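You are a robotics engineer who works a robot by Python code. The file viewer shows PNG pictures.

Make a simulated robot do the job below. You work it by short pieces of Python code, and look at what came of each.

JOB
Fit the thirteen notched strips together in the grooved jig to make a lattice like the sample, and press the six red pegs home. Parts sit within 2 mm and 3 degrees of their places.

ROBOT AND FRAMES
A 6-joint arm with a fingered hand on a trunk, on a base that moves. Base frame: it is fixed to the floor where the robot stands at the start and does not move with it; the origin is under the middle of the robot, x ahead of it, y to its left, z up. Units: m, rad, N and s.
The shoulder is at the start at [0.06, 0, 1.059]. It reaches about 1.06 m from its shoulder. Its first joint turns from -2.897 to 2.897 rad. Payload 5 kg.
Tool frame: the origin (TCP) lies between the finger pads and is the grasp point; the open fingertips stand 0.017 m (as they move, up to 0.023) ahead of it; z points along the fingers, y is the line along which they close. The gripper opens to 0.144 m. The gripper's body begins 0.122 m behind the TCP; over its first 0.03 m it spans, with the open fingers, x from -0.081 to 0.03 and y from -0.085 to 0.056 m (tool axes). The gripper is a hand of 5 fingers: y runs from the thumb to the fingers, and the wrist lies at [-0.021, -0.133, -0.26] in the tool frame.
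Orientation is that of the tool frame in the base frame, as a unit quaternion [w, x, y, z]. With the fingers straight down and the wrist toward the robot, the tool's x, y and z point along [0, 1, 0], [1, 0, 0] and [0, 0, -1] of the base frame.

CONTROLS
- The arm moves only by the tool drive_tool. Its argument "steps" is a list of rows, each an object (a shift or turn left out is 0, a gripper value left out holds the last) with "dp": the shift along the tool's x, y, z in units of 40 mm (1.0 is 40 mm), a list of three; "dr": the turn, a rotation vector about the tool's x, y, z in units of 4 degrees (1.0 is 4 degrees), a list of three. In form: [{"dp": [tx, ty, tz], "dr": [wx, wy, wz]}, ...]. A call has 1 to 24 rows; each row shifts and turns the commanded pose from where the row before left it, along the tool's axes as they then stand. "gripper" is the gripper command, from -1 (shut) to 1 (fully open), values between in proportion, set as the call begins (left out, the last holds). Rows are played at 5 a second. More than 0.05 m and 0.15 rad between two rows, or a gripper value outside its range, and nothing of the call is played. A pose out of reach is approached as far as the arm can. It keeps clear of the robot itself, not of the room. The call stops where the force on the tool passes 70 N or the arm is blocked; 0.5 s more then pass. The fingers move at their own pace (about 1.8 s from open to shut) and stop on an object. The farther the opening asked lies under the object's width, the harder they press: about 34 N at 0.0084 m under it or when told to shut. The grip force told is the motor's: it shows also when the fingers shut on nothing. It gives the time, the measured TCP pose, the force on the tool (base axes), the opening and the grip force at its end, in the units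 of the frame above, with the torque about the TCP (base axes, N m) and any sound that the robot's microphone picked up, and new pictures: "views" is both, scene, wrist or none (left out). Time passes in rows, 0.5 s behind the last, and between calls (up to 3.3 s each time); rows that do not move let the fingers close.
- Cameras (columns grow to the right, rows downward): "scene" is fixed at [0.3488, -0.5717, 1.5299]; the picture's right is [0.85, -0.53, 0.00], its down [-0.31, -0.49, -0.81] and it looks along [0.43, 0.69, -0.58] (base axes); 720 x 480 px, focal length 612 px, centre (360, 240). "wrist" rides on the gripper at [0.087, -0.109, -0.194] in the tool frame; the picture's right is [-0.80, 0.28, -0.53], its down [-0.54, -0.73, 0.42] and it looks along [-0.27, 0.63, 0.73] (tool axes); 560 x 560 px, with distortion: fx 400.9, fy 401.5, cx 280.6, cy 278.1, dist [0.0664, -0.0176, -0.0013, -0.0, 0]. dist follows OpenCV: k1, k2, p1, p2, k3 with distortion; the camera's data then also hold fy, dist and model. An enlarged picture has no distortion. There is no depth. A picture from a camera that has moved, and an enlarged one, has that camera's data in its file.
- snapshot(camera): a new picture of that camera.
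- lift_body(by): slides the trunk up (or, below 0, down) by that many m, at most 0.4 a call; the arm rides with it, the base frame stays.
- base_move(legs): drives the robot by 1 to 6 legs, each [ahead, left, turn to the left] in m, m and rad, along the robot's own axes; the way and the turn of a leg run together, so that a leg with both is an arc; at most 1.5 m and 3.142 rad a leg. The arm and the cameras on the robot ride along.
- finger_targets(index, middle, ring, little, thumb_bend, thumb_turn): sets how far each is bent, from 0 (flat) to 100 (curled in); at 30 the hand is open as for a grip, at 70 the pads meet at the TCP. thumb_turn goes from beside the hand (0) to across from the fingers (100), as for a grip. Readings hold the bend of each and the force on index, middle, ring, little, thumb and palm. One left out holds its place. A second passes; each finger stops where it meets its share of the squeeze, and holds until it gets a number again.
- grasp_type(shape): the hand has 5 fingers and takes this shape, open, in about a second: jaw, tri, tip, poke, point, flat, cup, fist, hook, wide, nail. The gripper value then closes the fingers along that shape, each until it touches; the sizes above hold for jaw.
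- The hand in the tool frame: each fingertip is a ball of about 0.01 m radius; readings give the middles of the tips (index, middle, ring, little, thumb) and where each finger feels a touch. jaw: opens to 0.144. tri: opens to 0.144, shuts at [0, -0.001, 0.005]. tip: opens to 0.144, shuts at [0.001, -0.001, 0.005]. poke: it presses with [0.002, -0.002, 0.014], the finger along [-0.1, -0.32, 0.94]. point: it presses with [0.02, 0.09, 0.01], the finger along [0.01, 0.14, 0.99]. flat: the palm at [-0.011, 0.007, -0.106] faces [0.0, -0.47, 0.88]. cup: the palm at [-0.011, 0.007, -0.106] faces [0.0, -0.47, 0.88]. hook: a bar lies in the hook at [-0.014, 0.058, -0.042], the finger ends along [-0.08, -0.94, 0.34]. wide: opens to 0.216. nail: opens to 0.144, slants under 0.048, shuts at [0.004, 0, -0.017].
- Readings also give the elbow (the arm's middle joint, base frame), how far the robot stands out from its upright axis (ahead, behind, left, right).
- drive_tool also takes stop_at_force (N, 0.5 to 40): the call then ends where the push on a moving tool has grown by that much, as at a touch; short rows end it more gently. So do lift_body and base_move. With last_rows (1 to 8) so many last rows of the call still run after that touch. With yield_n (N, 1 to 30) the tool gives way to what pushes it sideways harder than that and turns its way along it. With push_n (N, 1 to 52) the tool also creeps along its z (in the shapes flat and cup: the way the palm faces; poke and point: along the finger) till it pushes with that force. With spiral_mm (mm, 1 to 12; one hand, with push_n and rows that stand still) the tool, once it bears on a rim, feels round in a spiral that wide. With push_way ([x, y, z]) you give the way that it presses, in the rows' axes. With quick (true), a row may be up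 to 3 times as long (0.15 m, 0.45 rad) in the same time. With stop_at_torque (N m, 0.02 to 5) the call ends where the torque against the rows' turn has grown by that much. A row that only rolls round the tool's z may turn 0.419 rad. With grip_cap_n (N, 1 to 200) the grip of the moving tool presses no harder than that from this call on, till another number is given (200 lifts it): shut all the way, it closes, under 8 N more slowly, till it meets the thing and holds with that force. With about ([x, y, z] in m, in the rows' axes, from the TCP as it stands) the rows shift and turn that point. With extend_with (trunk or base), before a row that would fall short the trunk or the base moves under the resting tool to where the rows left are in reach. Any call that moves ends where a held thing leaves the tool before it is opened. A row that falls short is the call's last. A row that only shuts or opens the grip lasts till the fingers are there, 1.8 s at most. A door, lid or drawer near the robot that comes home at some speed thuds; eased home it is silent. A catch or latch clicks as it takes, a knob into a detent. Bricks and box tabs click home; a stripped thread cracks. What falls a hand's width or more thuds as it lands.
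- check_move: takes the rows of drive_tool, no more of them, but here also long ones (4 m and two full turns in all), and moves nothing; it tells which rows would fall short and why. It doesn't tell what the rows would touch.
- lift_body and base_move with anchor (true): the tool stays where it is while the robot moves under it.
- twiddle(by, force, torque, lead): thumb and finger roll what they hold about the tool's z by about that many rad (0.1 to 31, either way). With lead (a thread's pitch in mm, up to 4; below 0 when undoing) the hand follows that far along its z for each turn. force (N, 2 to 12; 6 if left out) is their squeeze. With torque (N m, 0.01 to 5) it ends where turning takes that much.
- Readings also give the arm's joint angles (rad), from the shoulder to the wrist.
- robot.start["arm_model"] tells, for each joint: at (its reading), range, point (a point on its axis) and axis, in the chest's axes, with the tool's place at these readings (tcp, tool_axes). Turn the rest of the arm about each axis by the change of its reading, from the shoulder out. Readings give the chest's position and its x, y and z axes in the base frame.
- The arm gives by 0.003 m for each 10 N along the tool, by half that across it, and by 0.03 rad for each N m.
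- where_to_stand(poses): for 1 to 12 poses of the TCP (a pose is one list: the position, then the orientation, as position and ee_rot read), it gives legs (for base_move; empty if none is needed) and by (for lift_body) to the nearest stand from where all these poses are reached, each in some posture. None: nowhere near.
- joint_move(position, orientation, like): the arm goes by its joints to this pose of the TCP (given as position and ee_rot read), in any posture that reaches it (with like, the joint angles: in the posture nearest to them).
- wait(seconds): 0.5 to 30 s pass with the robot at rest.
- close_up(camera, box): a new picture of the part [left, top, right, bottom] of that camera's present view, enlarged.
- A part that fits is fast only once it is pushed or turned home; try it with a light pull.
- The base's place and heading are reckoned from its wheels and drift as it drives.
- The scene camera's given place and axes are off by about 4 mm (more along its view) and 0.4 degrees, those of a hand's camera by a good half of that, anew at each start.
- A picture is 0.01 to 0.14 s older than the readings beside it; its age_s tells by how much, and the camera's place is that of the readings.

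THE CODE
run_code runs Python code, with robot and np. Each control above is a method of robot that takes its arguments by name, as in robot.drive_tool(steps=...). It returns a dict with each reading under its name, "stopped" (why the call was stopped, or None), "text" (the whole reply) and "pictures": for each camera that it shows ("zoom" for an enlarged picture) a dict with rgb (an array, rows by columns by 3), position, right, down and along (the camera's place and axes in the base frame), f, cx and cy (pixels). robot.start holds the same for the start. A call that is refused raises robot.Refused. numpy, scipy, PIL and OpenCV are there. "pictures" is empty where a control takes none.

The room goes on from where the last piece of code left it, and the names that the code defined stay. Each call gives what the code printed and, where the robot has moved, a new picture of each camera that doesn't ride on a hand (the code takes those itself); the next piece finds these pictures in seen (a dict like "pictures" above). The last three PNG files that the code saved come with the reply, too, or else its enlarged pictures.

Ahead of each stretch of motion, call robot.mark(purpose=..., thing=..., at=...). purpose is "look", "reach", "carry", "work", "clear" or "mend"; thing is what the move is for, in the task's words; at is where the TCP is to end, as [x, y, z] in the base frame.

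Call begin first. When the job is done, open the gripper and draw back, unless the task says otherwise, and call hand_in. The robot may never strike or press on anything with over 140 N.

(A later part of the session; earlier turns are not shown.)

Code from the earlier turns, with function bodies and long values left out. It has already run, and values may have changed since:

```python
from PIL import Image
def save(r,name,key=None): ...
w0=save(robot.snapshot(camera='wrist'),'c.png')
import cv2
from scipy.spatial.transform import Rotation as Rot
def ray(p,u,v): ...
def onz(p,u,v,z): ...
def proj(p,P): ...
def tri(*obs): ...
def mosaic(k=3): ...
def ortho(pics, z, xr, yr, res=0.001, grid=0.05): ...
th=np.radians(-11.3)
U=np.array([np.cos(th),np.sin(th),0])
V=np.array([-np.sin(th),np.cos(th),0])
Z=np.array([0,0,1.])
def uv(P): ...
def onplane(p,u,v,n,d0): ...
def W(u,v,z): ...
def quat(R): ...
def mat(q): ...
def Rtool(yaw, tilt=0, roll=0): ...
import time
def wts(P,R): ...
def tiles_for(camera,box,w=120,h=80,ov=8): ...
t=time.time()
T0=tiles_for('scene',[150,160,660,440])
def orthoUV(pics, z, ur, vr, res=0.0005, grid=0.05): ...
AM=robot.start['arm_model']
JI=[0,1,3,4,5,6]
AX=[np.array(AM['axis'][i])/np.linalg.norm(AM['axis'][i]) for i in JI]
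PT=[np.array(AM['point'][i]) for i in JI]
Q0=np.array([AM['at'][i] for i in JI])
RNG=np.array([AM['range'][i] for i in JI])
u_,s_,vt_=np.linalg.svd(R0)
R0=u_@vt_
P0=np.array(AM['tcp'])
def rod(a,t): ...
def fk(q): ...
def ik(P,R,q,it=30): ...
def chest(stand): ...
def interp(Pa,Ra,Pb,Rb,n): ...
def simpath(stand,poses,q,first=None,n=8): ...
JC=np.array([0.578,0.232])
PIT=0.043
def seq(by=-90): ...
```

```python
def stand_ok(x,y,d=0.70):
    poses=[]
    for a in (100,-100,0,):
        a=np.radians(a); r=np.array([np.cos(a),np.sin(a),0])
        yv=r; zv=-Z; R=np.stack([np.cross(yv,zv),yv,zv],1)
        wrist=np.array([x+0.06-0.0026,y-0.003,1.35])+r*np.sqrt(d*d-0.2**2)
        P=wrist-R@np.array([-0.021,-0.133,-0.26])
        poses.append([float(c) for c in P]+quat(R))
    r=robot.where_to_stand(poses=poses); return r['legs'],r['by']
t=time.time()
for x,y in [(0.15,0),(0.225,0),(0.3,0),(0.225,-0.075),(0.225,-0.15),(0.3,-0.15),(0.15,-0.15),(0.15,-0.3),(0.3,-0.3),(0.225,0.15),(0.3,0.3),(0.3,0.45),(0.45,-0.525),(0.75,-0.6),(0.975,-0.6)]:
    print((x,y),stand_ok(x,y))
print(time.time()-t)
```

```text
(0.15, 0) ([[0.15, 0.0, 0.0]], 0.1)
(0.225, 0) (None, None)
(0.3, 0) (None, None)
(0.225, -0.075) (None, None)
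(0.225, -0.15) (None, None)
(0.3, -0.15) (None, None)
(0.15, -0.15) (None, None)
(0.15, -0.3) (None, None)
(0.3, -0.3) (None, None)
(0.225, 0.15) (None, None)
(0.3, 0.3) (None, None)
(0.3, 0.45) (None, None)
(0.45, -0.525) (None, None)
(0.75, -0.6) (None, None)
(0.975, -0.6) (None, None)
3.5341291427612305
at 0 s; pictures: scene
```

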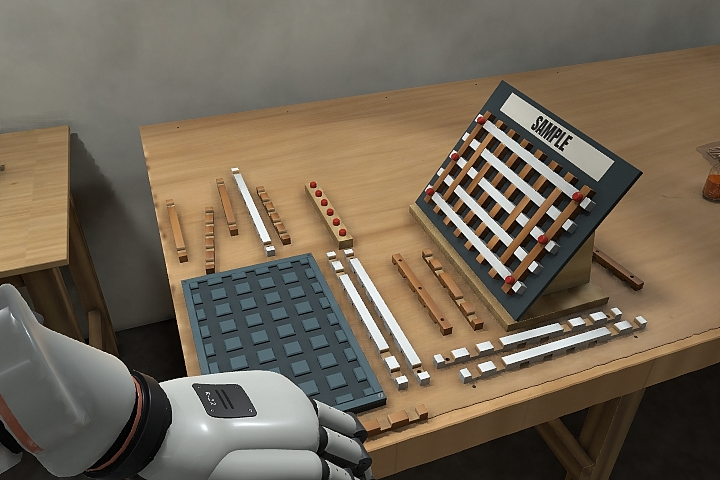

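```python
W0t=tiles_for('wrist',[0,0,320,280],w=140,h=140)
def seq2():
    S=[]
    def br(nm,u,v,j,yaw=0,by=-90):
        S.append((nm+' pick',W(u,v,0.825),Rtool(yaw)));S.append((nm+' put',W(JC[0]-0.0215,JC[1]+(j-3.5)*PIT,0.84),Rtool(by)))
    def wh(nm,u,v,i,yaw=0,tilt=0):
        S.append((nm+' pick',W(u,v,0.825),Rtool(yaw,tilt)));S.append((nm+' put',W(JC[0]+(i-2)*PIT,JC[1],0.84),Rtool(0,tilt)))
    S.append(('via',W(0.6,0.2,0.95),Rtool(0)))
    br('B',0.527,0.547,3,-9);br('E',0.667,0.59,4)
    wh('J',0.972,0.082,2,90,-25)
    br('I',0.908,0.24,5);br('M',0.638,0.008,2,-90)
    wh('F',0.735,0.236,1);wh('K',0.996,0.045,3,90,-25)
    br('A',0.468,0.607,6);br('C',0.585,0.66,1)
    wh('D',0.63,0.632,0);wh('G',0.769,0.232,4)
    br('H',0.851,0.25,7)
    S.append(('peg',W(0.777,0.645,0.84),Rtool(40)));S.append(('pegput',W(0.492,0.08,0.85),Rtool(-60)))
    return S
for st in [(0.145,0.027,11.6,0.93),(0.145,0.027,11.6,1.059)]:
    print(st)
    for o in simpath(st,seq2(),Q0,n=12): print(o[0].ljust(8),o[1].round(2),'%.4f q5min %.2f lim %.2f'%o[2:])
```

```text
(0.145, 0.027, 11.6, 0.93)
via      [-0.28 -0.42  2.23 -0.65  0.92  0.45] 0.0000 q5min 0.76 lim 0.24
B pick   [-1.01  0.36  1.71 -1.09  1.25  1.4 ] 0.0000 q5min 0.94 lim 0.33
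B put    [-0.54  0.11  2.   -1.03  1.83  1.88] 0.0000 q5min 1.32 lim 0.57
E pick   [-0.81  0.59  1.37 -0.98  1.09  1.07] 0.0000 q5min 1.09 lim 0.61
E put    [-0.61  0.19  1.9  -1.03  1.88  1.9 ] 0.0000 q5min 1.17 lim 0.66
J pick   [ 0.34  0.8   1.07 -1.98 -1.3   1.34] 0.0000 q5min 0.06 lim 0.39
J put    [-0.66 -0.08  2.25 -3.73 -1.2   4.71] 0.0000 q5min 0.24 lim -1.71
I pick   [-0.1   0.52  1.48 -3.33 -0.64  3.85] 0.0000 q5min 0.64 lim -1.65
I put    [-0.66  0.27  1.79 -2.91 -1.95  6.31] 0.0000 q5min 0.69 lim -3.31
M pick   [-0.04  0.07  2.09 -3.38 -1.47  5.69] 0.0000 q5min 1.47 lim -3.26
M put    [-0.47  0.04  2.08 -3.09 -1.77  6.09] 0.0000 q5min 1.50 lim -3.09
F pick   [-0.21  0.09  2.06 -3.6  -0.52  4.15] 0.0000 q5min 0.52 lim -2.97
F put    [-0.51 -0.44  2.52 -3.64 -0.77  4.53] 0.0000 q5min 0.53 lim -1.52
K pick   [ 0.38  0.91  0.86 -1.96 -1.41  1.41] 0.0000 q5min 0.30 lim -1.19
K put    [-0.58  0.    2.17 -3.76 -1.14  4.64] 0.0000 q5min 0.25 lim -1.64
A pick   [-1.13  0.42  1.63 -3.53 -1.24  5.18] 0.0000 q5min 1.16 lim -2.18
A put    [-0.72  0.36  1.67 -2.85 -2.02  6.38] 0.0000 q5min 1.33 lim -3.37
C pick   [-0.98  0.66  1.25 -3.48 -1.25  4.96] 0.0000 q5min 1.25 lim -3.28
C put    [-0.38 -0.03  2.16 -3.15 -1.71  6.01] 0.0000 q5min 1.30 lim -3.01
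D pick   [-0.89  0.64  1.28 -3.5  -1.18  4.88] 0.0000 q5min 1.18 lim -2.97
D put    [-0.63 -0.55  2.59 -3.61 -0.89  4.65] 0.0000 q5min 0.88 lim -1.93
G pick   [-0.17  0.17  1.97 -3.54 -0.52  4.07] 0.0000 q5min 0.52 lim -1.58
G put    [-0.28 -0.11  2.24 -3.61 -0.58  4.25] 0.0000 q5min 0.52 lim -1.24
H pick   [-0.15  0.38  1.68 -3.43 -0.59  3.97] 0.0000 q5min 0.55 lim -1.22
H put    [-0.76  0.45  1.54 -2.78 -2.1   6.44] 0.0000 q5min 0.68 lim -3.44
peg      [-0.6   0.84  0.92 -3.01 -0.86  3.52] 0.0000 q5min 0.83 lim -3.26
pegput   [-0.42 -0.5   2.53 -3.39 -1.49  5.51] 0.0000 q5min 0.72 lim -2.51
(0.145, 0.027, 11.6, 1.059)
via      [-0.28 -0.29  2.46 -0.8   0.55  0.87] 0.0000 q5min 0.47 lim 0.08
B pick   [-1.01  0.55  1.79 -1.15  1.03  1.7 ] 0.0000 q5min 0.59 lim 0.12
B put    [-0.54  0.32  2.1  -0.91  1.46  2.18] 0.0000 q5min 1.08 lim 0.47
E pick   [-0.81  0.74  1.45 -1.07  0.88  1.35] 0.0000 q5min 0.88 lim 0.51
E put    [-0.61  0.39  2.   -0.89  1.53  2.18] 0.0000 q5min 0.96 lim 0.57
J pick   [ 0.34  0.93  1.15 -5.68  1.12  3.62] 0.0000 q5min 0.32 lim -2.82
J put    [-0.66  0.19  2.34 -1.41  0.98  1.37] 0.0000 q5min 0.15 lim -2.65
I pick   [-0.1   0.68  1.56 -0.69  0.38  0.72] 0.0000 q5min 0.38 lim 0.26
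I put    [-0.66  0.46  1.89 -0.89  1.6   2.17] 0.0000 q5min 0.46 lim 0.68
M pick   [-0.04  0.3   2.18 -1.09  1.17  2.03] 0.0000 q5min 1.17 lim 0.39
M put    [-0.47  0.26  2.18 -0.93  1.4   2.17] 0.0000 q5min 1.19 lim 0.35
F pick   [-0.21  0.32  2.15 -1.38  0.29  1.57] 0.0000 q5min 0.29 lim 0.34
F put    [-0.51 -0.12  2.66 -1.49  0.48  1.83] 0.0000 q5min 0.30 lim -0.09
K pick   [ 0.38  1.04  0.96 -5.76  1.22  3.63] 0.0000 q5min 0.16 lim -2.90
K put    [-0.58  0.25  2.25 -1.42  0.94  1.32] 0.0000 q5min 0.14 lim -2.73
A pick   [-1.13  0.59  1.71 -1.14  1.03  1.65] 0.0000 q5min 0.95 lim 0.34
A put    [-0.72  0.53  1.76 -0.89  1.67  2.16] 0.0000 q5min 1.10 lim 0.80
C pick   [-0.98  0.81  1.34 -1.07  1.04  1.38] 0.0000 q5min 1.04 lim 0.84
C put    [-0.38  0.21  2.26 -0.96  1.34  2.15] 0.0000 q5min 1.09 lim 0.30
D pick   [-0.89  0.79  1.37 -1.07  0.97  1.35] 0.0000 q5min 0.97 lim 0.35
D put    [-0.63 -0.21  2.74 -1.43  0.56  1.84] 0.0000 q5min 0.56 lim -0.18
G pick   [-0.18  0.39  2.05 -1.25  0.28  1.41] 0.0000 q5min 0.28 lim -0.13
G put    [-0.28  0.15  2.35 -1.45  0.33  1.67] 0.0000 q5min 0.28 lim 0.22
H pick   [-0.15  0.56  1.76 -0.9   0.33  1.  ] 0.0000 q5min 0.30 lim 0.26
H put    [-0.76  0.61  1.63 -0.89  1.75  2.13] 0.0000 q5min 0.45 lim 0.71
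peg      [-0.6   0.95  1.05 -0.28  0.58  0.05] 0.0000 q5min 0.57 lim 0.97
pegput   [-0.42 -0.19  2.68 -1.14  1.08  2.  ] 0.0000 q5min 0.47 lim -0.12
at 0 s; pictures: 091_zoom.png, 092_zoom.png, 093_zoom.png
```

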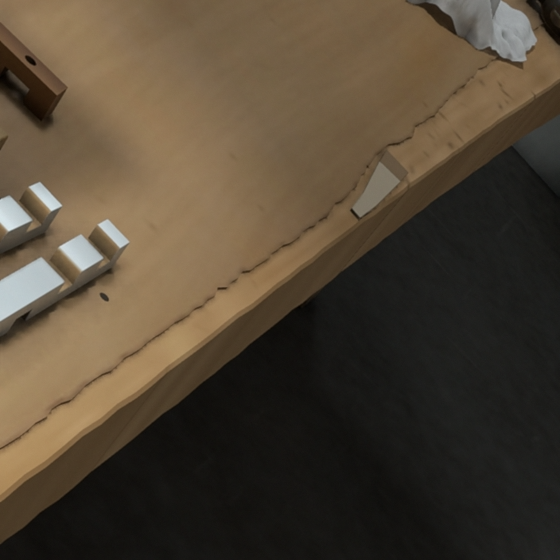

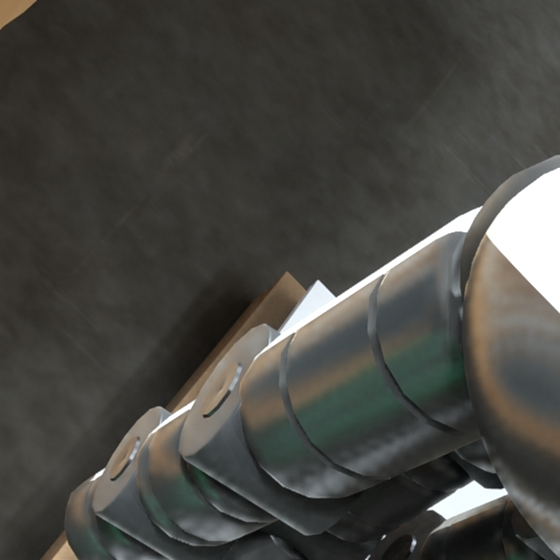

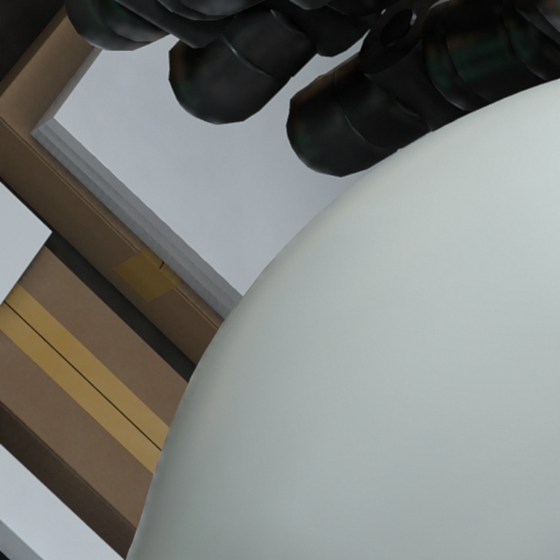

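```python
robot.mark(purpose='reach',thing='first brown strip (five top notches)',at=[0.62,0.43,0.83])
r=robot.base_move(legs=[[0.148,0.0,0.0]])
print(r['text'])
last=r
w1=save(robot.snapshot(camera='wrist'),'a.png')
```

```text
clock: 1.7
position: [0.5916, -0.2644, 1.022]
ee_rot: [-0.001, 0.705, 0.709, -0.001]
contact_force: [0.3, 0.4, -0.1]
torque: [-0.01, 0.03, 0.0]
opening: 0.1436
grasp_force: 0.0
shape: jaw
bend: [30.0, 30.0, 30.0, 30.0, 30.0, 97.0]
finger forces: [0.1, 0.0, 0.0, 0.0, 0.1, 0.0]
fingertips: [[0.0092, 0.0813, 0.0056], [-0.0159, 0.0824, 0.006], [-0.0389, 0.083, 0.0002], [-0.0607, 0.0803, -0.0268], [-0.0001, -0.0833, 0.0027]]
joint angles: [0.86, -0.138, 0.0, 2.131, 0.424, 0.949, -1.503]
elbow: [0.2005, 0.007, 1.4146]
trunk travel left (down, up): [-0.468, 0.122]
robot x, y, heading: [0.1487, -0.0005, 0.009]
stands out: [0.55, 0.319, 0.319, 0.356]
chest position: [0.1478, -0.0009, 1.0584]
chest axes: [[1.0, 0.0065, -0.0004], [-0.0065, 1.0, 0.0002], [0.0004, -0.0002, 1.0]]
at 2 s; pictures: scene, a.png
```

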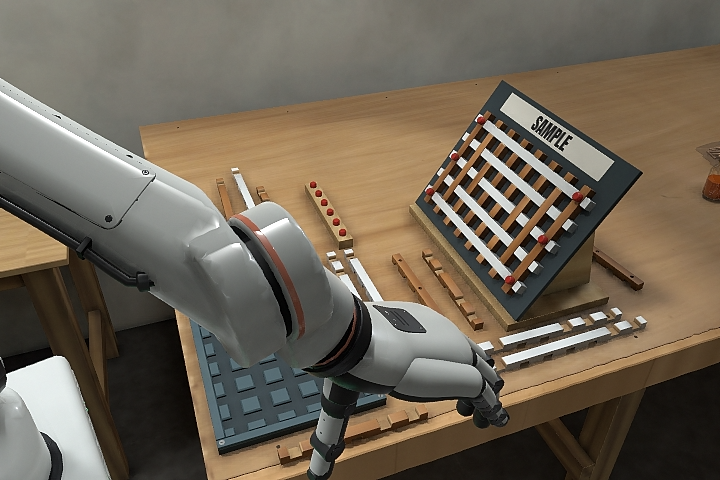

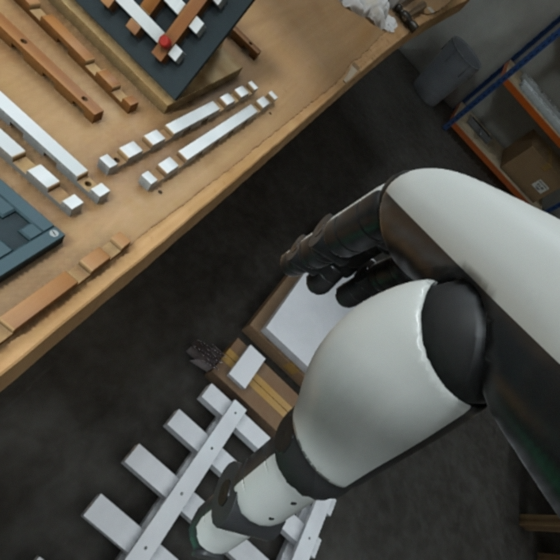

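```python
print('chest front',uv(onz(seen['scene'],65,357,0.885)),uv(onz(seen['scene'],110,478,0.885)))
print('fence',tri((w0,82,480),(w1,101,494)),tri((w0,225,343),(w1,211,383)))
print(repr(last['position']),repr(last['ee_rot']),repr(last['joint angles']))
r=robot.lift_body(by=-0.13)
r=robot.grasp_type(shape='tip')
print(r['text']); last=r
w2=save(robot.snapshot(camera='wrist'),'a.png')
```

```text
chest front [0.2784 0.2285 0.885 ] [0.3295 0.0038 0.885 ]
fence (array([ 0.4739, -0.271 ,  0.5876]), [0.0731486451518148, 0.07314864515181489]) (array([ 1.0012, -0.5323, -0.0327]), [0.002470398371110596, 0.002470398371110772])
[0.5916, -0.2644, 1.022] [-0.001, 0.705, 0.709, -0.001] [0.86, -0.138, 0.0, 2.131, 0.424, 0.949, -1.503]
clock: 4.7
position: [0.5919, -0.2648, 0.892]
ee_rot: [0.0, 0.705, 0.709, -0.001]
contact_force: [-0.6, 0.3, -0.8]
torque: [-0.01, -0.05, -0.05]
opening: 0.136
grasp_force: 0.0
shape: tip
bend: [31.0, 92.0, 93.0, 93.0, 31.0, 97.0]
finger forces: [0.0, 0.1, 0.0, 0.1, 0.0, 0.0]
fingertips: [[0.0003, 0.0806, 0.0042], [-0.0127, -0.005, -0.0655], [-0.0359, -0.0113, -0.0726], [-0.0521, -0.013, -0.0813], [-0.0001, -0.0833, 0.0027]]
joint angles: [0.86, -0.138, 0.0, 2.131, 0.424, 0.949, -1.501]
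elbow: [0.1997, 0.0077, 1.2843]
trunk travel left (down, up): [-0.338, 0.252]
robot x, y, heading: [0.1487, -0.0005, 0.009]
stands out: [0.535, 0.319, 0.319, 0.356]
chest position: [0.1479, -0.0008, 0.9293]
chest axes: [[1.0, 0.0065, -0.0002], [-0.0065, 1.0, 0.0002], [0.0003, -0.0002, 1.0]]
at 6 s; pictures: scene, a.png
```

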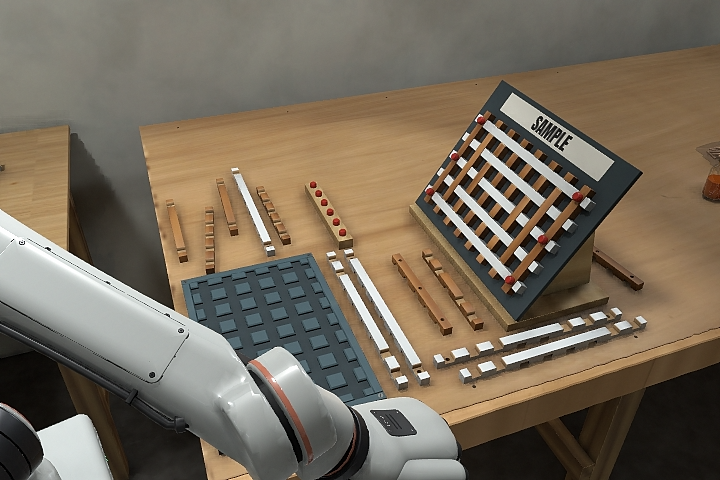

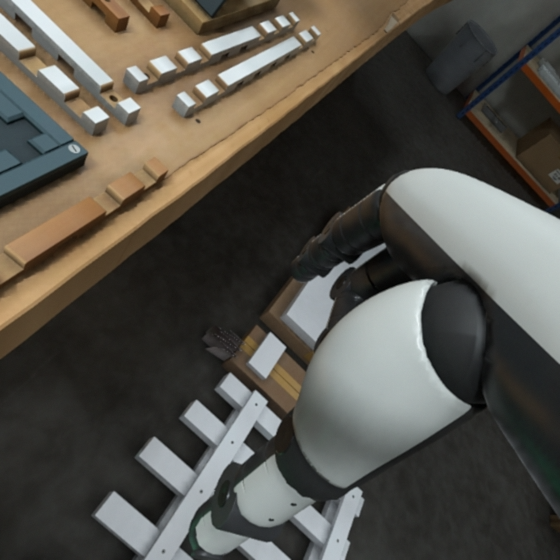

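```python
W2t=tiles_for('wrist',[0,0,320,280],w=140,h=140); r2=last
class St: pass
S=St(); S.r=last; S.P=np.array(last['position']); S.R=mat(last['ee_rot']); S.g=1.0
def meas(r=None):
    r=r or S.r; return np.array(r['position']),mat(r['ee_rot'])
def rows_from(poses,P,R):
    rows=[]
    for Pn,Rn in poses:
        dp=R.T@(Pn-P)/0.04; dr=Rot.from_matrix(R.T@Rn).as_rotvec()/np.radians(4)
        rows.append({'dp':[round(float(x),5) for x in dp],'dr':[round(float(x),5) for x in dr]}); P,R=Pn,Rn
    return rows
def curve(way,P,R,blend=0.04,vmax=0.042,wmax=0.13,acc=0.014,nmin=1):
    # way: list of (P,R); rounded corners, eased ends; gives a list of poses, one a row
    pts=[(P,R)]+list(way); L=vmax/wmax
    seg=[max(np.linalg.norm(b[0]-a[0]),L*np.linalg.norm(Rot.from_matrix(b[1]@a[1].T).as_rotvec()),1e-6) for a,b in zip(pts[:-1],pts[1:])]
    def at(i,s):
        a,b=pts[i],pts[i+1]; return a[0]+(b[0]-a[0])*s, Rot.from_rotvec(Rot.from_matrix(b[1]@a[1].T).as_rotvec()*s).as_matrix()@a[1]
    def mix(a,b,s): return a[0]+(b[0]-a[0])*s, Rot.from_rotvec(Rot.from_matrix(b[1]@a[1].T).as_rotvec()*s).as_matrix()@a[1]
    n=len(seg); bl=[0]+[min(blend,0.48*seg[i],0.48*seg[i+1]) for i in range(n-1)]+[0]
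    D=[]
    for i in range(n):
        s0,s1=bl[i]/seg[i],1-bl[i+1]/seg[i]
        D+=[at(i,s) for s in np.linspace(s0,s1,25)]
        if i<n-1:
            a,c,b=at(i,s1),pts[i+1],at(i+1,bl[i+1]/seg[i+1])
            D+=[mix(mix(a,c,s),mix(c,b,s),s) for s in np.linspace(0,1,14)[1:-1]]
    ds=[max(np.linalg.norm(b[0]-a[0]),L*np.linalg.norm(Rot.from_matrix(b[1]@a[1].T).as_rotvec())) for a,b in zip(D[:-1],D[1:])]
    cs=np.r_[0,np.cumsum(ds)]; T=cs[-1]
    N=nmin
    while True:
        st=np.minimum(vmax,acc*np.minimum(np.arange(1,N+1),np.arange(N,0,-1))-acc*0.3)
        if st.sum()>=T: break
        N+=1
    out=[]
    for s in np.cumsum(st)*T/st.sum():
        k=int(np.clip(np.searchsorted(cs,s)-1,0,len(ds)-1)); f=(s-cs[k])/max(ds[k],1e-12)
        out.append(mix(D[k],D[k+1],min(1,max(0,f))))
    out[-1]=pts[-1]
    return out
def q6(r): return np.array([r['joint angles'][i] for i in JI])
def simrows(poses,r=None):
    r=r or S.r; q=q6(r); cp=np.array(r['chest position']); cR=np.array(r['chest axes']).T
    qs=[q];em=0
    for P,R in poses:
        q,e=ik(cR.T@(P-cp),cR.T@R,q); qs.append(q); em=max(em,e)
    qs=np.array(qs)
    return dict(q=qs[-1].round(2),err=round(em,4),q5=round(np.abs(qs[:,4]).min(),2),lim=round(np.minimum(qs-RNG[:,0],RNG[:,1]-qs).min(),2),step=round(np.abs(np.diff(qs,axis=0)).max(),2))
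def yaw_of(R): y=R[:,1]; return np.degrees(np.arctan2(y@V,y@U))
def brief(r):
    P,R=meas(r)
    e=Rot.from_matrix(R@S.R.T).as_rotvec()
    print('t %.1f uvz'%r['clock'],uv(P),'err mm',(uv(P-S.P)*1000).round(1),'rot err deg',np.degrees(uv(e)).round(2),'F',uv(np.array(r['contact_force'])).round(1),'T',uv(np.array(r['torque'])).round(2),'open',r['opening'],'grip',r['grasp_force'],'stop',r['stopped'], [l for l in r['text'].split('\n') if 'sound' in l or 'hear' in l])
def G(op): return float(np.clip(op/0.072-1,-1,1))
def drive(poses,op=None,quiet=False,**kw):
    for k in range(0,len(poses),24):
        ch=poses[k:k+24]; rows=rows_from(ch,S.P,S.R)
        a=dict(steps=rows,**kw)
        if op is not None and k==0: a['gripper']=G(op)
        r=robot.drive_tool(**a); S.r=r; S.P,S.R=ch[-1]
        if not quiet: brief(r)
        if r['stopped'] or 'push_n' in kw or 'yield_n' in kw:
            S.P,S.R=meas(r)
            if r['stopped']: break
    return r
def go(way,op=None,dry=False,blend=0.04,vmax=0.042,wmax=0.13,acc=0.014,nmin=1,**kw):
    poses=curve(way,S.P,S.R,blend,vmax,wmax,acc,nmin)
    if len(poses)>24:
        p2=curve(way,S.P,S.R,blend,0.049,0.147,0.02,nmin)
        if len(p2)<=24: poses=p2
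    s=simrows(poses)
    if dry:
        print(len(poses),s); print(robot.check_move(steps=rows_from(poses[:24],S.P,S.R))['text']); return poses
    assert s['err']<0.003 and s['lim']>0.0, s
    return drive(poses,op,**kw)
way=[(W(0.62,-0.08,0.91),Rtool(8)),(W(0.58,0.13,0.90),Rtool(0))]
go(way,dry=True)
r=go(way,op=0.028)
print(r['text'])
w3=save(robot.snapshot(camera='wrist'),'a.png'); r3=r
```

```text
10 {'q': array([-0.07, -0.54,  2.44, -0.47,  0.74,  0.25]), 'err': np.float64(0.0), 'q5': np.float64(0.71), 'lim': np.float64(0.13), 'step': np.float64(0.3)}
would fall short: row 5, 6, 7, 8, 9, 10 (row 5: the arm would meet the robot's body; short by 0.017 m and 0.017 rad; the last pose is in reach with the trunk moved by 0.05 m; with extend_with the robot looks for a place from which the rows are in reach)
fingertips at the last pose, as now bent (base frame): [[0.673, -0.002, 0.896], [0.586, 0.002, 0.967], [0.577, -0.018, 0.978], [0.571, -0.034, 0.988], [0.512, 0.03, 0.897]]
t 17.8 uvz [0.5958 0.0465 0.9022] err mm [ 15.8 -83.5   2.2] rot err deg [-0.34  0.13  3.19] F [-0.4 -0.2 -0.7] T [-0.03 -0.01  0.02] open 0.0357 grip 0.0 stop None []
clock: 17.8
position: [0.5934, -0.0712, 0.9022]
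ee_rot: [0.001, 0.755, 0.655, -0.003]
contact_force: [-0.4, -0.1, -0.7]
torque: [-0.03, 0.0, 0.02]
opening: 0.0357
grasp_force: 0.0
shape: tip
bend: [61.0, 93.0, 95.0, 96.0, 58.0, 100.0]
finger forces: [0.0, 0.1, 0.0, 0.0, 0.0, 0.0]
fingertips: [[0.0009, 0.024, 0.0059], [-0.0122, -0.0058, -0.0674], [-0.0357, -0.0102, -0.0786], [-0.0508, -0.012, -0.0878], [-0.0001, -0.0317, 0.0038]]
joint angles: [0.293, -0.515, 0.0, 2.409, -0.037, 0.714, -0.426]
elbow: [0.0734, 0.0373, 1.2565]
out of reach, approached as far as the arm can: row 7 (row 7: the arm would meet the robot's body; short by 0.018 m and 0.017 rad)
joints allow a turn about the tool's z of: [0.0, 0.0]
trunk travel left (down, up): [-0.338, 0.252]
robot x, y, heading: [0.1487, -0.0005, 0.009]
stands out: [0.508, 0.319, 0.319, 0.319]
chest position: [0.1478, -0.0004, 0.9293]
chest axes: [[1.0, 0.0064, -0.0001], [-0.0064, 1.0, -0.0003], [0.0, 0.0003, 1.0]]
at 18 s; pictures: scene, a.png
```

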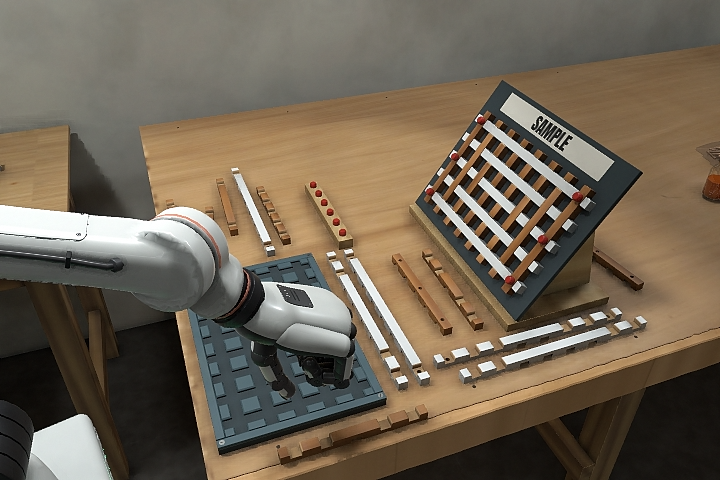

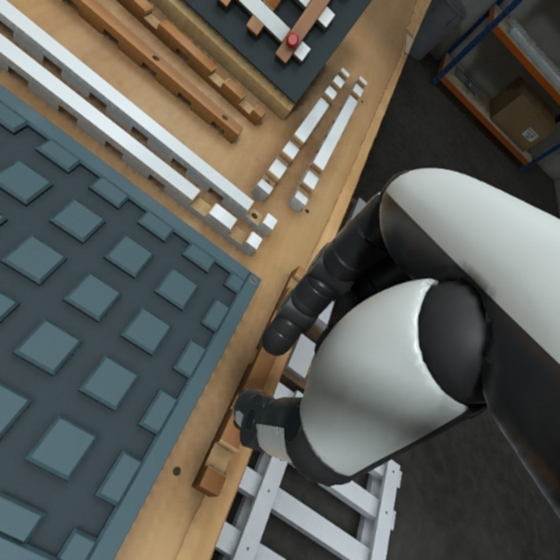

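```python
S.P,S.R=meas()
W3t=tiles_for('wrist',[0,0,420,560],w=140,h=140)
hz=save(robot.close_up(camera='scene',box=[235,315,370,405]),'a.png')
hw=save(robot.close_up(camera='wrist',box=[190,290,390,490]),'b.png')
def chk(poses):
    t=robot.check_move(steps=rows_from(poses,S.P,S.R))['text']; return t.split('\n')[0]
def chk_to(*way,n=4):
    ps=[];P,R=S.P,S.R
    for Pb,Rb in way: ps+=interp(P,R,Pb,Rb,n);P,R=Pb,Rb
    return chk(ps),simrows(ps)
via=(W(0.66,0.2,0.90),Rtool(0))
print('B',chk_to(via,(W(0.527,0.547,0.825),Rtool(-9))))
for i in range(5):
    print('row',i,chk_to(via,(W(JC[0]+(i-2)*PIT,JC[1],0.84),Rtool(0))))
for j in (0,3,7):
    print('col',j,chk_to(via,(W(JC[0]-0.0215,JC[1]+(j-3.5)*PIT,0.84),Rtool(-90))))
```

```text
B ('every row is in reach', {'q': array([-1.01,  0.36,  1.71, -1.09,  1.25,  1.4 ]), 'err': np.float64(0.0), 'q5': np.float64(0.67), 'lim': np.float64(0.16), 'step': np.float64(0.41)})
row 0 ('would fall short: row 8 (row 8: joint 3 at its end (1 is at the shoulder); short by 0.012 m and 0.0 rad; no clear posture reaches the last pose from here; it does with the base -0.071 m ahead and 0.071 to the left; it does with the tool turned by [0.052, 0.262, 0.0] rad about the base axes; with extend_with the robot looks for a place from which the rows are in reach)', {'q': array([-0.63, -0.56,  2.6 , -0.93,  0.89,  1.03]), 'err': np.float64(0.0), 'q5': np.float64(0.67), 'lim': np.float64(-0.03), 'step': np.float64(0.29)})
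row 1 ('every row is in reach', {'q': array([-0.5 , -0.44,  2.52, -0.89,  0.77,  0.98]), 'err': np.float64(0.0), 'q5': np.float64(0.67), 'lim': np.float64(0.04), 'step': np.float64(0.29)})
row 2 ('every row is in reach', {'q': array([-0.41, -0.33,  2.44, -0.85,  0.68,  0.92]), 'err': np.float64(0.0), 'q5': np.float64(0.67), 'lim': np.float64(0.13), 'step': np.float64(0.29)})
row 3 ('every row is in reach', {'q': array([-0.33, -0.22,  2.34, -0.81,  0.62,  0.86]), 'err': np.float64(0.0), 'q5': np.float64(0.62), 'lim': np.float64(0.16), 'step': np.float64(0.29)})
row 4 ('every row is in reach', {'q': array([-0.27, -0.11,  2.24, -0.76,  0.58,  0.8 ]), 'err': np.float64(0.0), 'q5': np.float64(0.58), 'lim': np.float64(0.16), 'step': np.float64(0.29)})
col 0 ('every row is in reach', {'q': array([-0.28, -0.09,  2.22, -1.07,  1.65,  1.78]), 'err': np.float64(0.0), 'q5': np.float64(0.67), 'lim': np.float64(0.16), 'step': np.float64(0.53)})
col 3 ('every row is in reach', {'q': array([-0.54,  0.11,  2.  , -1.03,  1.82,  1.88]), 'err': np.float64(0.0), 'q5': np.float64(0.67), 'lim': np.float64(0.16), 'step': np.float64(0.6)})
col 7 ('every row is in reach', {'q': array([-0.76,  0.45,  1.54, -1.07,  2.1 ,  1.87]), 'err': np.float64(0.0), 'q5': np.float64(0.67), 'lim': np.float64(0.16), 'step': np.float64(0.66)})
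at 18 s; pictures: scene, a.png, b.png
```

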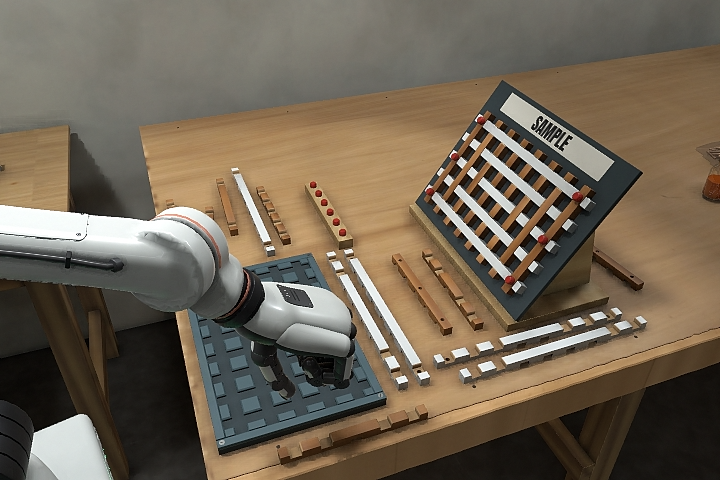

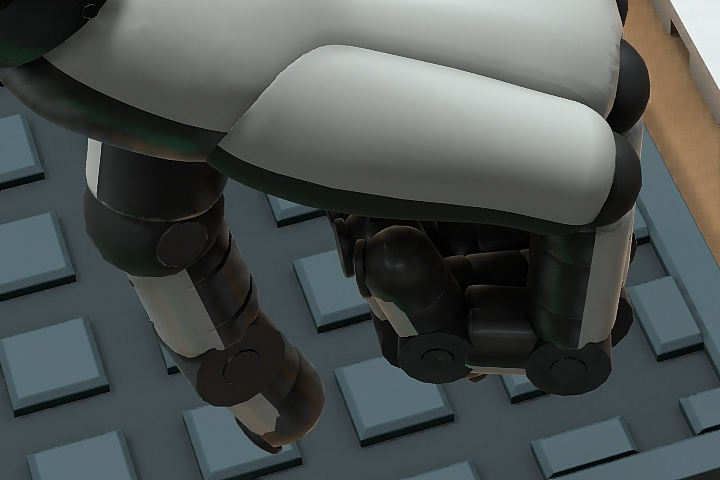

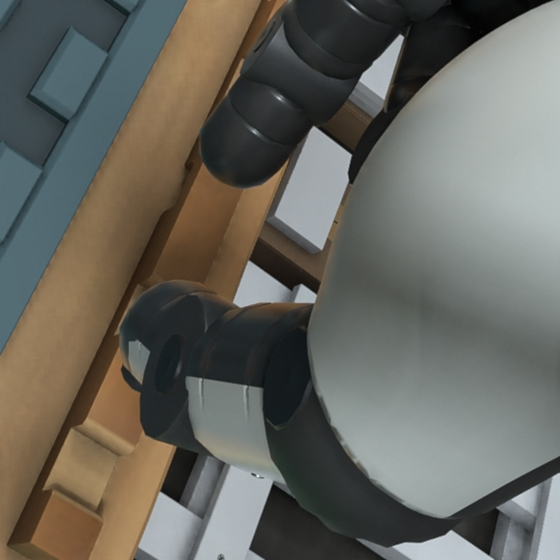

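```python
from scipy.optimize import least_squares
from scipy.ndimage import map_coordinates, gaussian_filter
class View:
    def __init__(s,kind,tiles,r=None):
        s.kind=kind; s.tiles=tiles if isinstance(tiles,list) else [tiles]; t=s.tiles[0]
        R=np.stack([t['right'],t['down'],t['along']],1); a,_,b=np.linalg.svd(R); s.R0=a@b; s.p0=np.array(t['position'],float)
        s.d=np.zeros(6); s.r=r
        s.im=[gaussian_filter(t['rgb'].astype(np.float32),(0.9,0.9,0)) for t in s.tiles]
    def pose(s,cal=None,d=None):
        cal=CAL[s.kind] if cal is None else cal; d=s.d if d is None else d
        R=s.R0@Rot.from_rotvec(cal[3:]).as_matrix(); p=s.p0+s.R0@cal[:3]
        return Rot.from_rotvec(d[3:]).as_matrix()@R, p+d[:3]
    def pic(s,i=0):
        R,p=s.pose(); t=dict(s.tiles[i]); t.update(position=p,right=R[:,0],down=R[:,1],along=R[:,2]); return t
    def pics(s): return [s.pic(i) for i in range(len(s.tiles))]
CAL={'scene':np.zeros(6),'wrist':np.zeros(6)}
def nproj(R,p,X):
    c=(X-p)@R; return c[:,:2]/c[:,2:3],c[:,2]
def find_edges(view,X,T,O,rng_mm,mode='pad',thr=2.0,test=None):
    # X model points, T edge tangents, O a 3D direction toward the outside; gives indices, found points, normals (normalised image)
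    R,p=view.pose(); x,dep=nproj(R,p,X); x2,_=nproj(R,p,X+T*1e-3); x3,_=nproj(R,p,X+O*1e-3)
    tg=x2-x; tg/=np.linalg.norm(tg,axis=1,keepdims=True)+1e-12; n=np.stack([-tg[:,1],tg[:,0]],1); n*=np.where(((x3-x)*n).sum(1)<0,-1,1)[:,None]
    done=np.zeros(len(X),bool); I=[];F=[];N=[];Sg=[]
    for t,im in zip(view.tiles,view.im):
        f=t['f']; c=np.array([t['cx'],t['cy']])-0.5; h,w=im.shape[:2]
        px=x*f+c; rp=rng_mm*1e-3/np.maximum(dep,0.05)*f
        m=(dep>0.05)&~done&(px[:,0]>rp+4)&(px[:,0]<w-rp-5)&(px[:,1]>rp+4)&(px[:,1]<h-rp-5)
        ii=np.where(m)[0]
        if not len(ii): continue
        done[ii]=True
        K=int(np.ceil(rp[ii].max()))+4; ks=np.arange(-K,K+1,0.5)
        prof=0
        for a in (-2,0,2):
            q=px[ii,None,:]+ks[None,:,None]*n[ii,None,:]+a*tg[ii,None,:]
            prof=prof+np.stack([map_coordinates(im[...,ch],[q[...,1],q[...,0]],order=1,mode='nearest') for ch in range(3)],-1)/3
        g=np.gradient(prof,0.5,axis=1)
        sc=-g.mean(-1) if mode=='pad' else np.linalg.norm(g,axis=-1)/1.732
        wt=np.where(np.abs(ks)[None,:]<=rp[ii,None],1-0.5*(ks[None,:]/rp[ii,None])**2,0)
        pk=np.zeros_like(sc,bool); pk[:,1:-1]=(sc[:,1:-1]>=sc[:,:-2])&(sc[:,1:-1]>sc[:,2:])
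        k=np.clip(np.argmax(sc*wt*pk,1),7,len(ks)-8); a=np.arange(len(ii))
        y0,y1,y2=sc[a,k-1],sc[a,k],sc[a,k+1]; off=np.clip(0.5*(y0-y2)/np.minimum(y0-2*y1+y2,-1e-6),-1,1)
        ok=(y1>thr)&pk[a,k]&(wt[a,k]>0)
        if test is not None: ok&=test(prof[a,k-7],prof[a,k+7])
        dd=(ks[k]+0.5*off)/f
        I+=list(ii[ok]);F+=list((x[ii]+dd[:,None]*n[ii])[ok]);N+=list(n[ii][ok]);Sg+=list(y1[ok])
    return np.array(I,int),np.array(F).reshape(-1,2),np.array(N).reshape(-1,2),np.array(Sg)
def frame(u,v,z,yaw):
    a=np.radians(yaw); e1=np.cos(a)*U+np.sin(a)*V; return W(u,v,z),np.stack([e1,np.cross(Z,e1),Z],1)
def jig_local(P,s,cells=None):
    X=[];T=[];O=[]
    for a in (-1.5,-.5,.5,1.5):
        for b in range(-3,4):
            for o in ((1,0),(-1,0),(0,1),(0,-1)):
                o=np.array(o+(0,),float); t=np.array([-o[1],o[0],0])
                for k in (-0.33,-0.11,0.11,0.33):
                    X.append(np.array([a*P,b*P,0])+o*s/2+t*s*k);T.append(t);O.append(o)
    return np.array(X),np.array(T),np.array(O)
_J1=jig_local(1,0)[0];_J2,JT,JO=jig_local(0,1)
def jig_pts(j):
    o,R=frame(*j[:4]); return o+(_J1*j[4]+_J2*j[5])@R.T,JT@R.T,JO@R.T
def padtest(ins,out): return (ins[:,2]>ins[:,0]*1.08)&(ins[:,1]>ins[:,0]*1.05)&(ins.mean(1)>35)&(out[:,2]>out[:,0]*0.98)
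def overlay(view,X,i=0,extra=None,col=(255,0,0)):
    t=view.pic(i); im=np.ascontiguousarray(t['rgb'].copy())
    for q in proj(t,X)-0.5:
        if abs(q).max()<5000: cv2.circle(im,(int(round(q[0]*8)),int(round(q[1]*8))),8,col,-1,cv2.LINE_AA,3)
    return im
JIG=np.array([0.578,0.232,0.823,-0.3,0.043,0.0265])
vs0=View('scene',T0); vw3=View('wrist',W3t,r3); vw2=View('wrist',W2t,r2); vw0=View('wrist',W0t,robot.start)
Image.fromarray(orthoUV(vw3.pics(),0.823,(0.42,0.92),(-0.05,0.45))).save('a.png')
Image.fromarray(orthoUV(vw2.pics(),0.823,(0.42,0.92),(-0.05,0.45))).save('b.png')
```

```text
at 18 s; pictures: a.png, b.png
```

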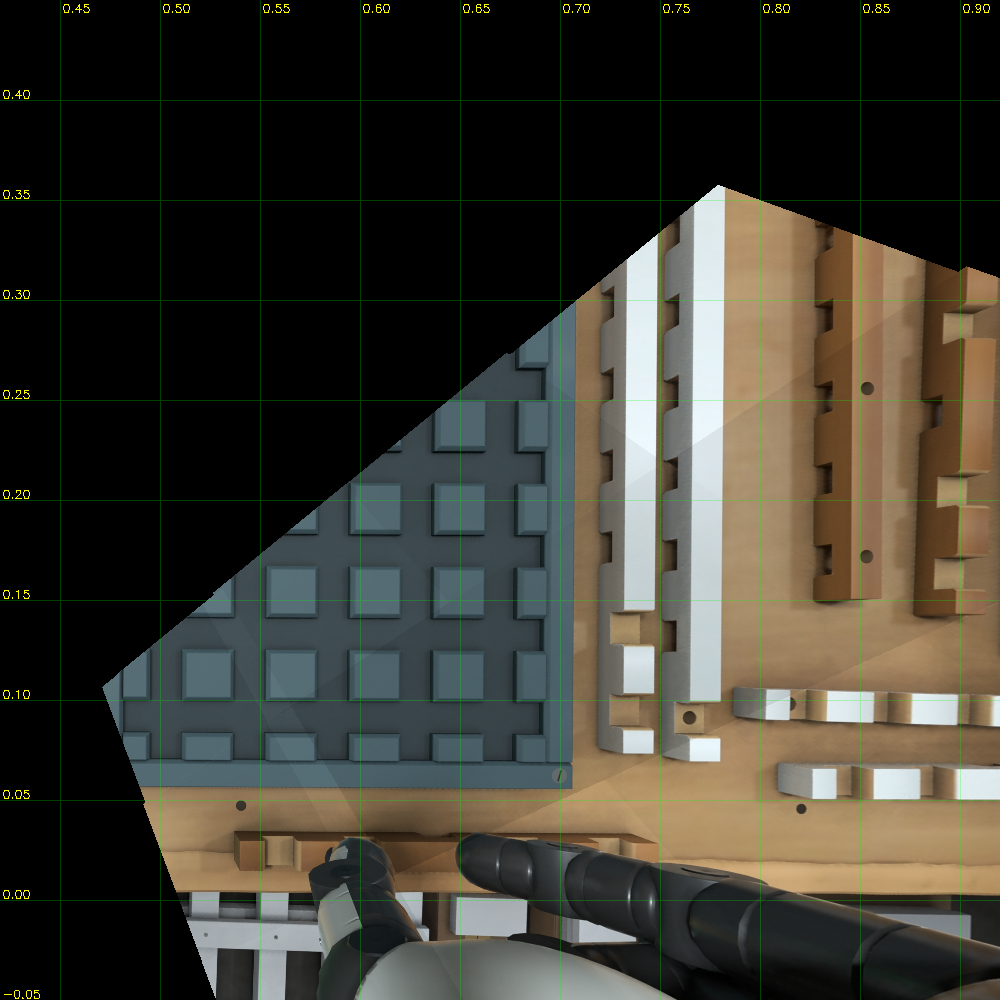

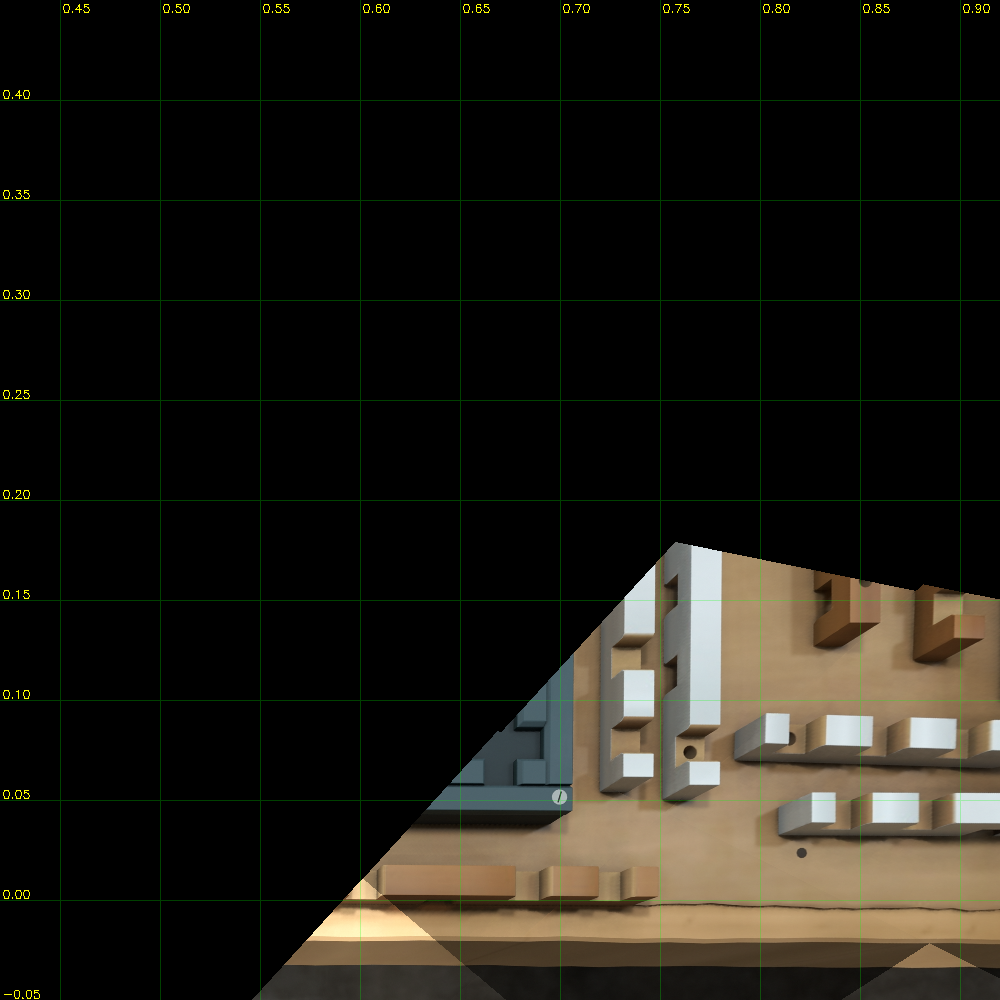

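```python
def back(view,px,py,z=0.823,u0=0.42,v1=0.45,res=0.0005):
    P=W(u0+px*res,v1-py*res,z); R,p=view.pose(); d=P-p; return p,d/np.linalg.norm(d)
def tri2(L):
    A=np.zeros((3,3));b=np.zeros(3)
    for o,d in L: M=np.eye(3)-np.outer(d,d);A+=M;b+=M@o
    P=np.linalg.solve(A,b); return uv(P),[round(1000*float(np.linalg.norm((np.eye(3)-np.outer(d,d))@(P-o))),2) for o,d in L]
for nm,a,b,c in [('screw',(559.5,776),(559.5,797),(547,796)),('holeG',(689.5,718),(690,752),(692,753)),('spot',(801,809),(801.5,853),(819,864)),('Fend',(639,741),(639,766),(630,764)),('holeH',(867,556),(865,581),(863,573))]:
    P,e=tri2([back(vw3,*a),back(vw2,*b)]); o,d=back(vs0,*c); print(nm,P,e,'scene at that z',uv(o+d*(P[2]-o[2])/d[2]))
```

```text
screw [0.7104 0.0587 0.809 ] [0.34, 0.34] scene at that z [0.6982 0.0628 0.809 ]
holeG [0.7883 0.088  0.7997] [0.31, 0.31] scene at that z [0.7763 0.0922 0.7997]
spot [0.8588 0.0362 0.7915] [0.32, 0.32] scene at that z [0.8462 0.0407 0.7915]
Fend [0.7547 0.0766 0.8063] [0.33, 0.33] scene at that z [0.7417 0.0813 0.8063]
holeH [0.8743 0.1746 0.807 ] [0.49, 0.49] scene at that z [0.8605 0.1783 0.807 ]
at 18 s; pictures: none, as the robot has not moved
```

```python
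CAL['scene']=np.r_[vs0.R0.T@(0.0125*U-0.0043*V),0,0,0]
def fit_view_to_jig(view,jig,rngs=(3,1.5,0.8),free='view',prior=(0.003,0.005)):
    jig=jig.copy()
    for rg in rngs:
        X,T,O=jig_pts(jig); I,F,N,Sg=find_edges(view,X,T,O,rg,'pad',1.5,padtest)
        def res(x):
            if free=='view': R,p=view.pose(d=x); XX=X[I]; pr=np.r_[x[:3]/prior[0],x[3:]/prior[1]]
            else:
                R,p=view.pose(); j=jig.copy(); j[free]=x; XX=jig_pts(j)[0][I]; pr=[]
            q,dep=nproj(R,p,XX); return np.r_[((q-F)*N).sum(1)*dep/0.0002,pr]
        x0=view.d if free=='view' else jig[free]
        o=least_squares(res,x0,loss='soft_l1',x_scale='jac')
        if free=='view': view.d=o.x
        else: jig[free]=o.x
    e=o.fun[:len(I)]*0.2
    return jig,len(I),float(np.median(np.abs(e)))
j0=np.array([0.5935,0.2445,0.8065,-0.3,0.044,0.027])
js,n,e=fit_view_to_jig(vs0,j0,rngs=(4,3,2,1.2),free=[0,1,3,4,5]);print(js,n,e)
jw,n,e=fit_view_to_jig(vw3,js,rngs=(4,3,2,1),free=[0,1,3,4,5]);print(jw,n,e)
Image.fromarray(overlay(vs0,jig_pts(js)[0],1)).save('a.png')
Image.fromarray(overlay(vw3,jig_pts(jw)[0],2)).save('b.png')
```

```text
[ 0.5924  0.245   0.8065 -0.186   0.0444  0.026 ] 384 0.2669436020930914
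[ 0.5932  0.2445  0.8065 -0.312   0.0443  0.0269] 170 0.09379478274704715
at 18 s; pictures: a.png, b.png
```

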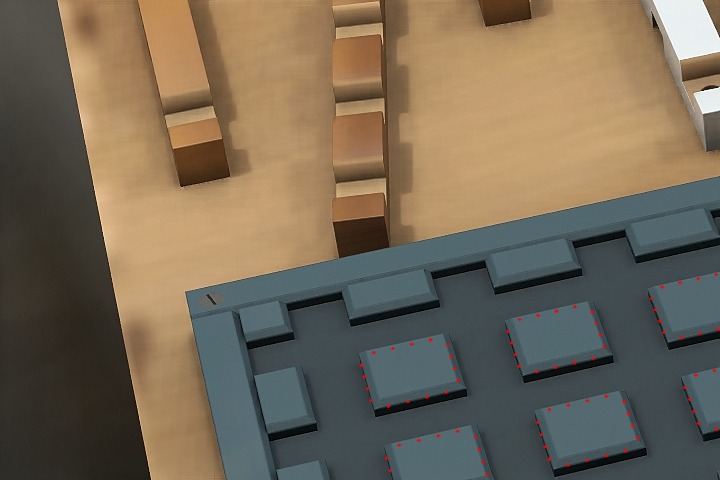

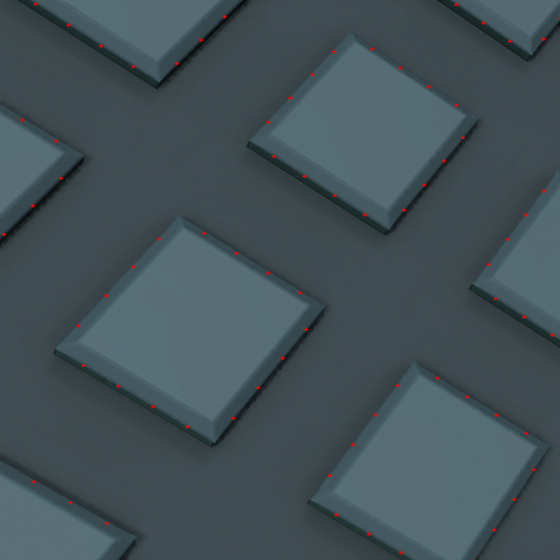

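```python
t=vw3.pic(2)
def J2(P,j=jw):
    o,R=frame(*j[:4]); return (P-o)@R
top=[(184,229),(311,306),(211,420),(74,340)]; low=[(181,214),(327,305),(214,441),(54,351)]
L=np.array([J2(onz(t,a+.5,b+.5,jw[2])) for a,b in low]); print(L*1000, L.mean(0)*1000)
for dz in (0.001,0.0015,0.002,0.0025,0.003):
    Tt=np.array([J2(onz(t,a+.5,b+.5,jw[2]+dz)) for a,b in top]); print(dz,(Tt.mean(0)-L.mean(0))*1000,np.linalg.norm(Tt-np.roll(Tt,1,0),axis=1).mean()*1000)
zz=save(robot.close_up(camera='wrist',box=[10,400,103,493]),'a.png')
zz2=save(robot.close_up(camera='wrist',box=[185,165,285,265]),'b.png')
zz3=save(robot.close_up(camera='wrist',box=[160,50,280,170]),'c.png')
```

```text
[[  -8.0139  -75.0829    0.    ]
 [  -8.0299 -102.2949    0.    ]
 [ -35.4368 -102.072     0.    ]
 [ -35.9893  -75.1564    0.    ]] [-21.8675 -88.6516   0.    ]
0.001 [0.173  0.2196 1.    ] 23.31603322027646
0.0015 [0.0206 0.1678 1.5   ] 23.275763732849363
0.002 [-0.1318  0.116   2.    ] 23.235494245422256
0.0025 [-0.2843  0.0642  2.5   ] 23.195224757995213
0.003 [-0.4367  0.0124  3.    ] 23.154955270568134
at 18 s; pictures: a.png, b.png, c.png
```

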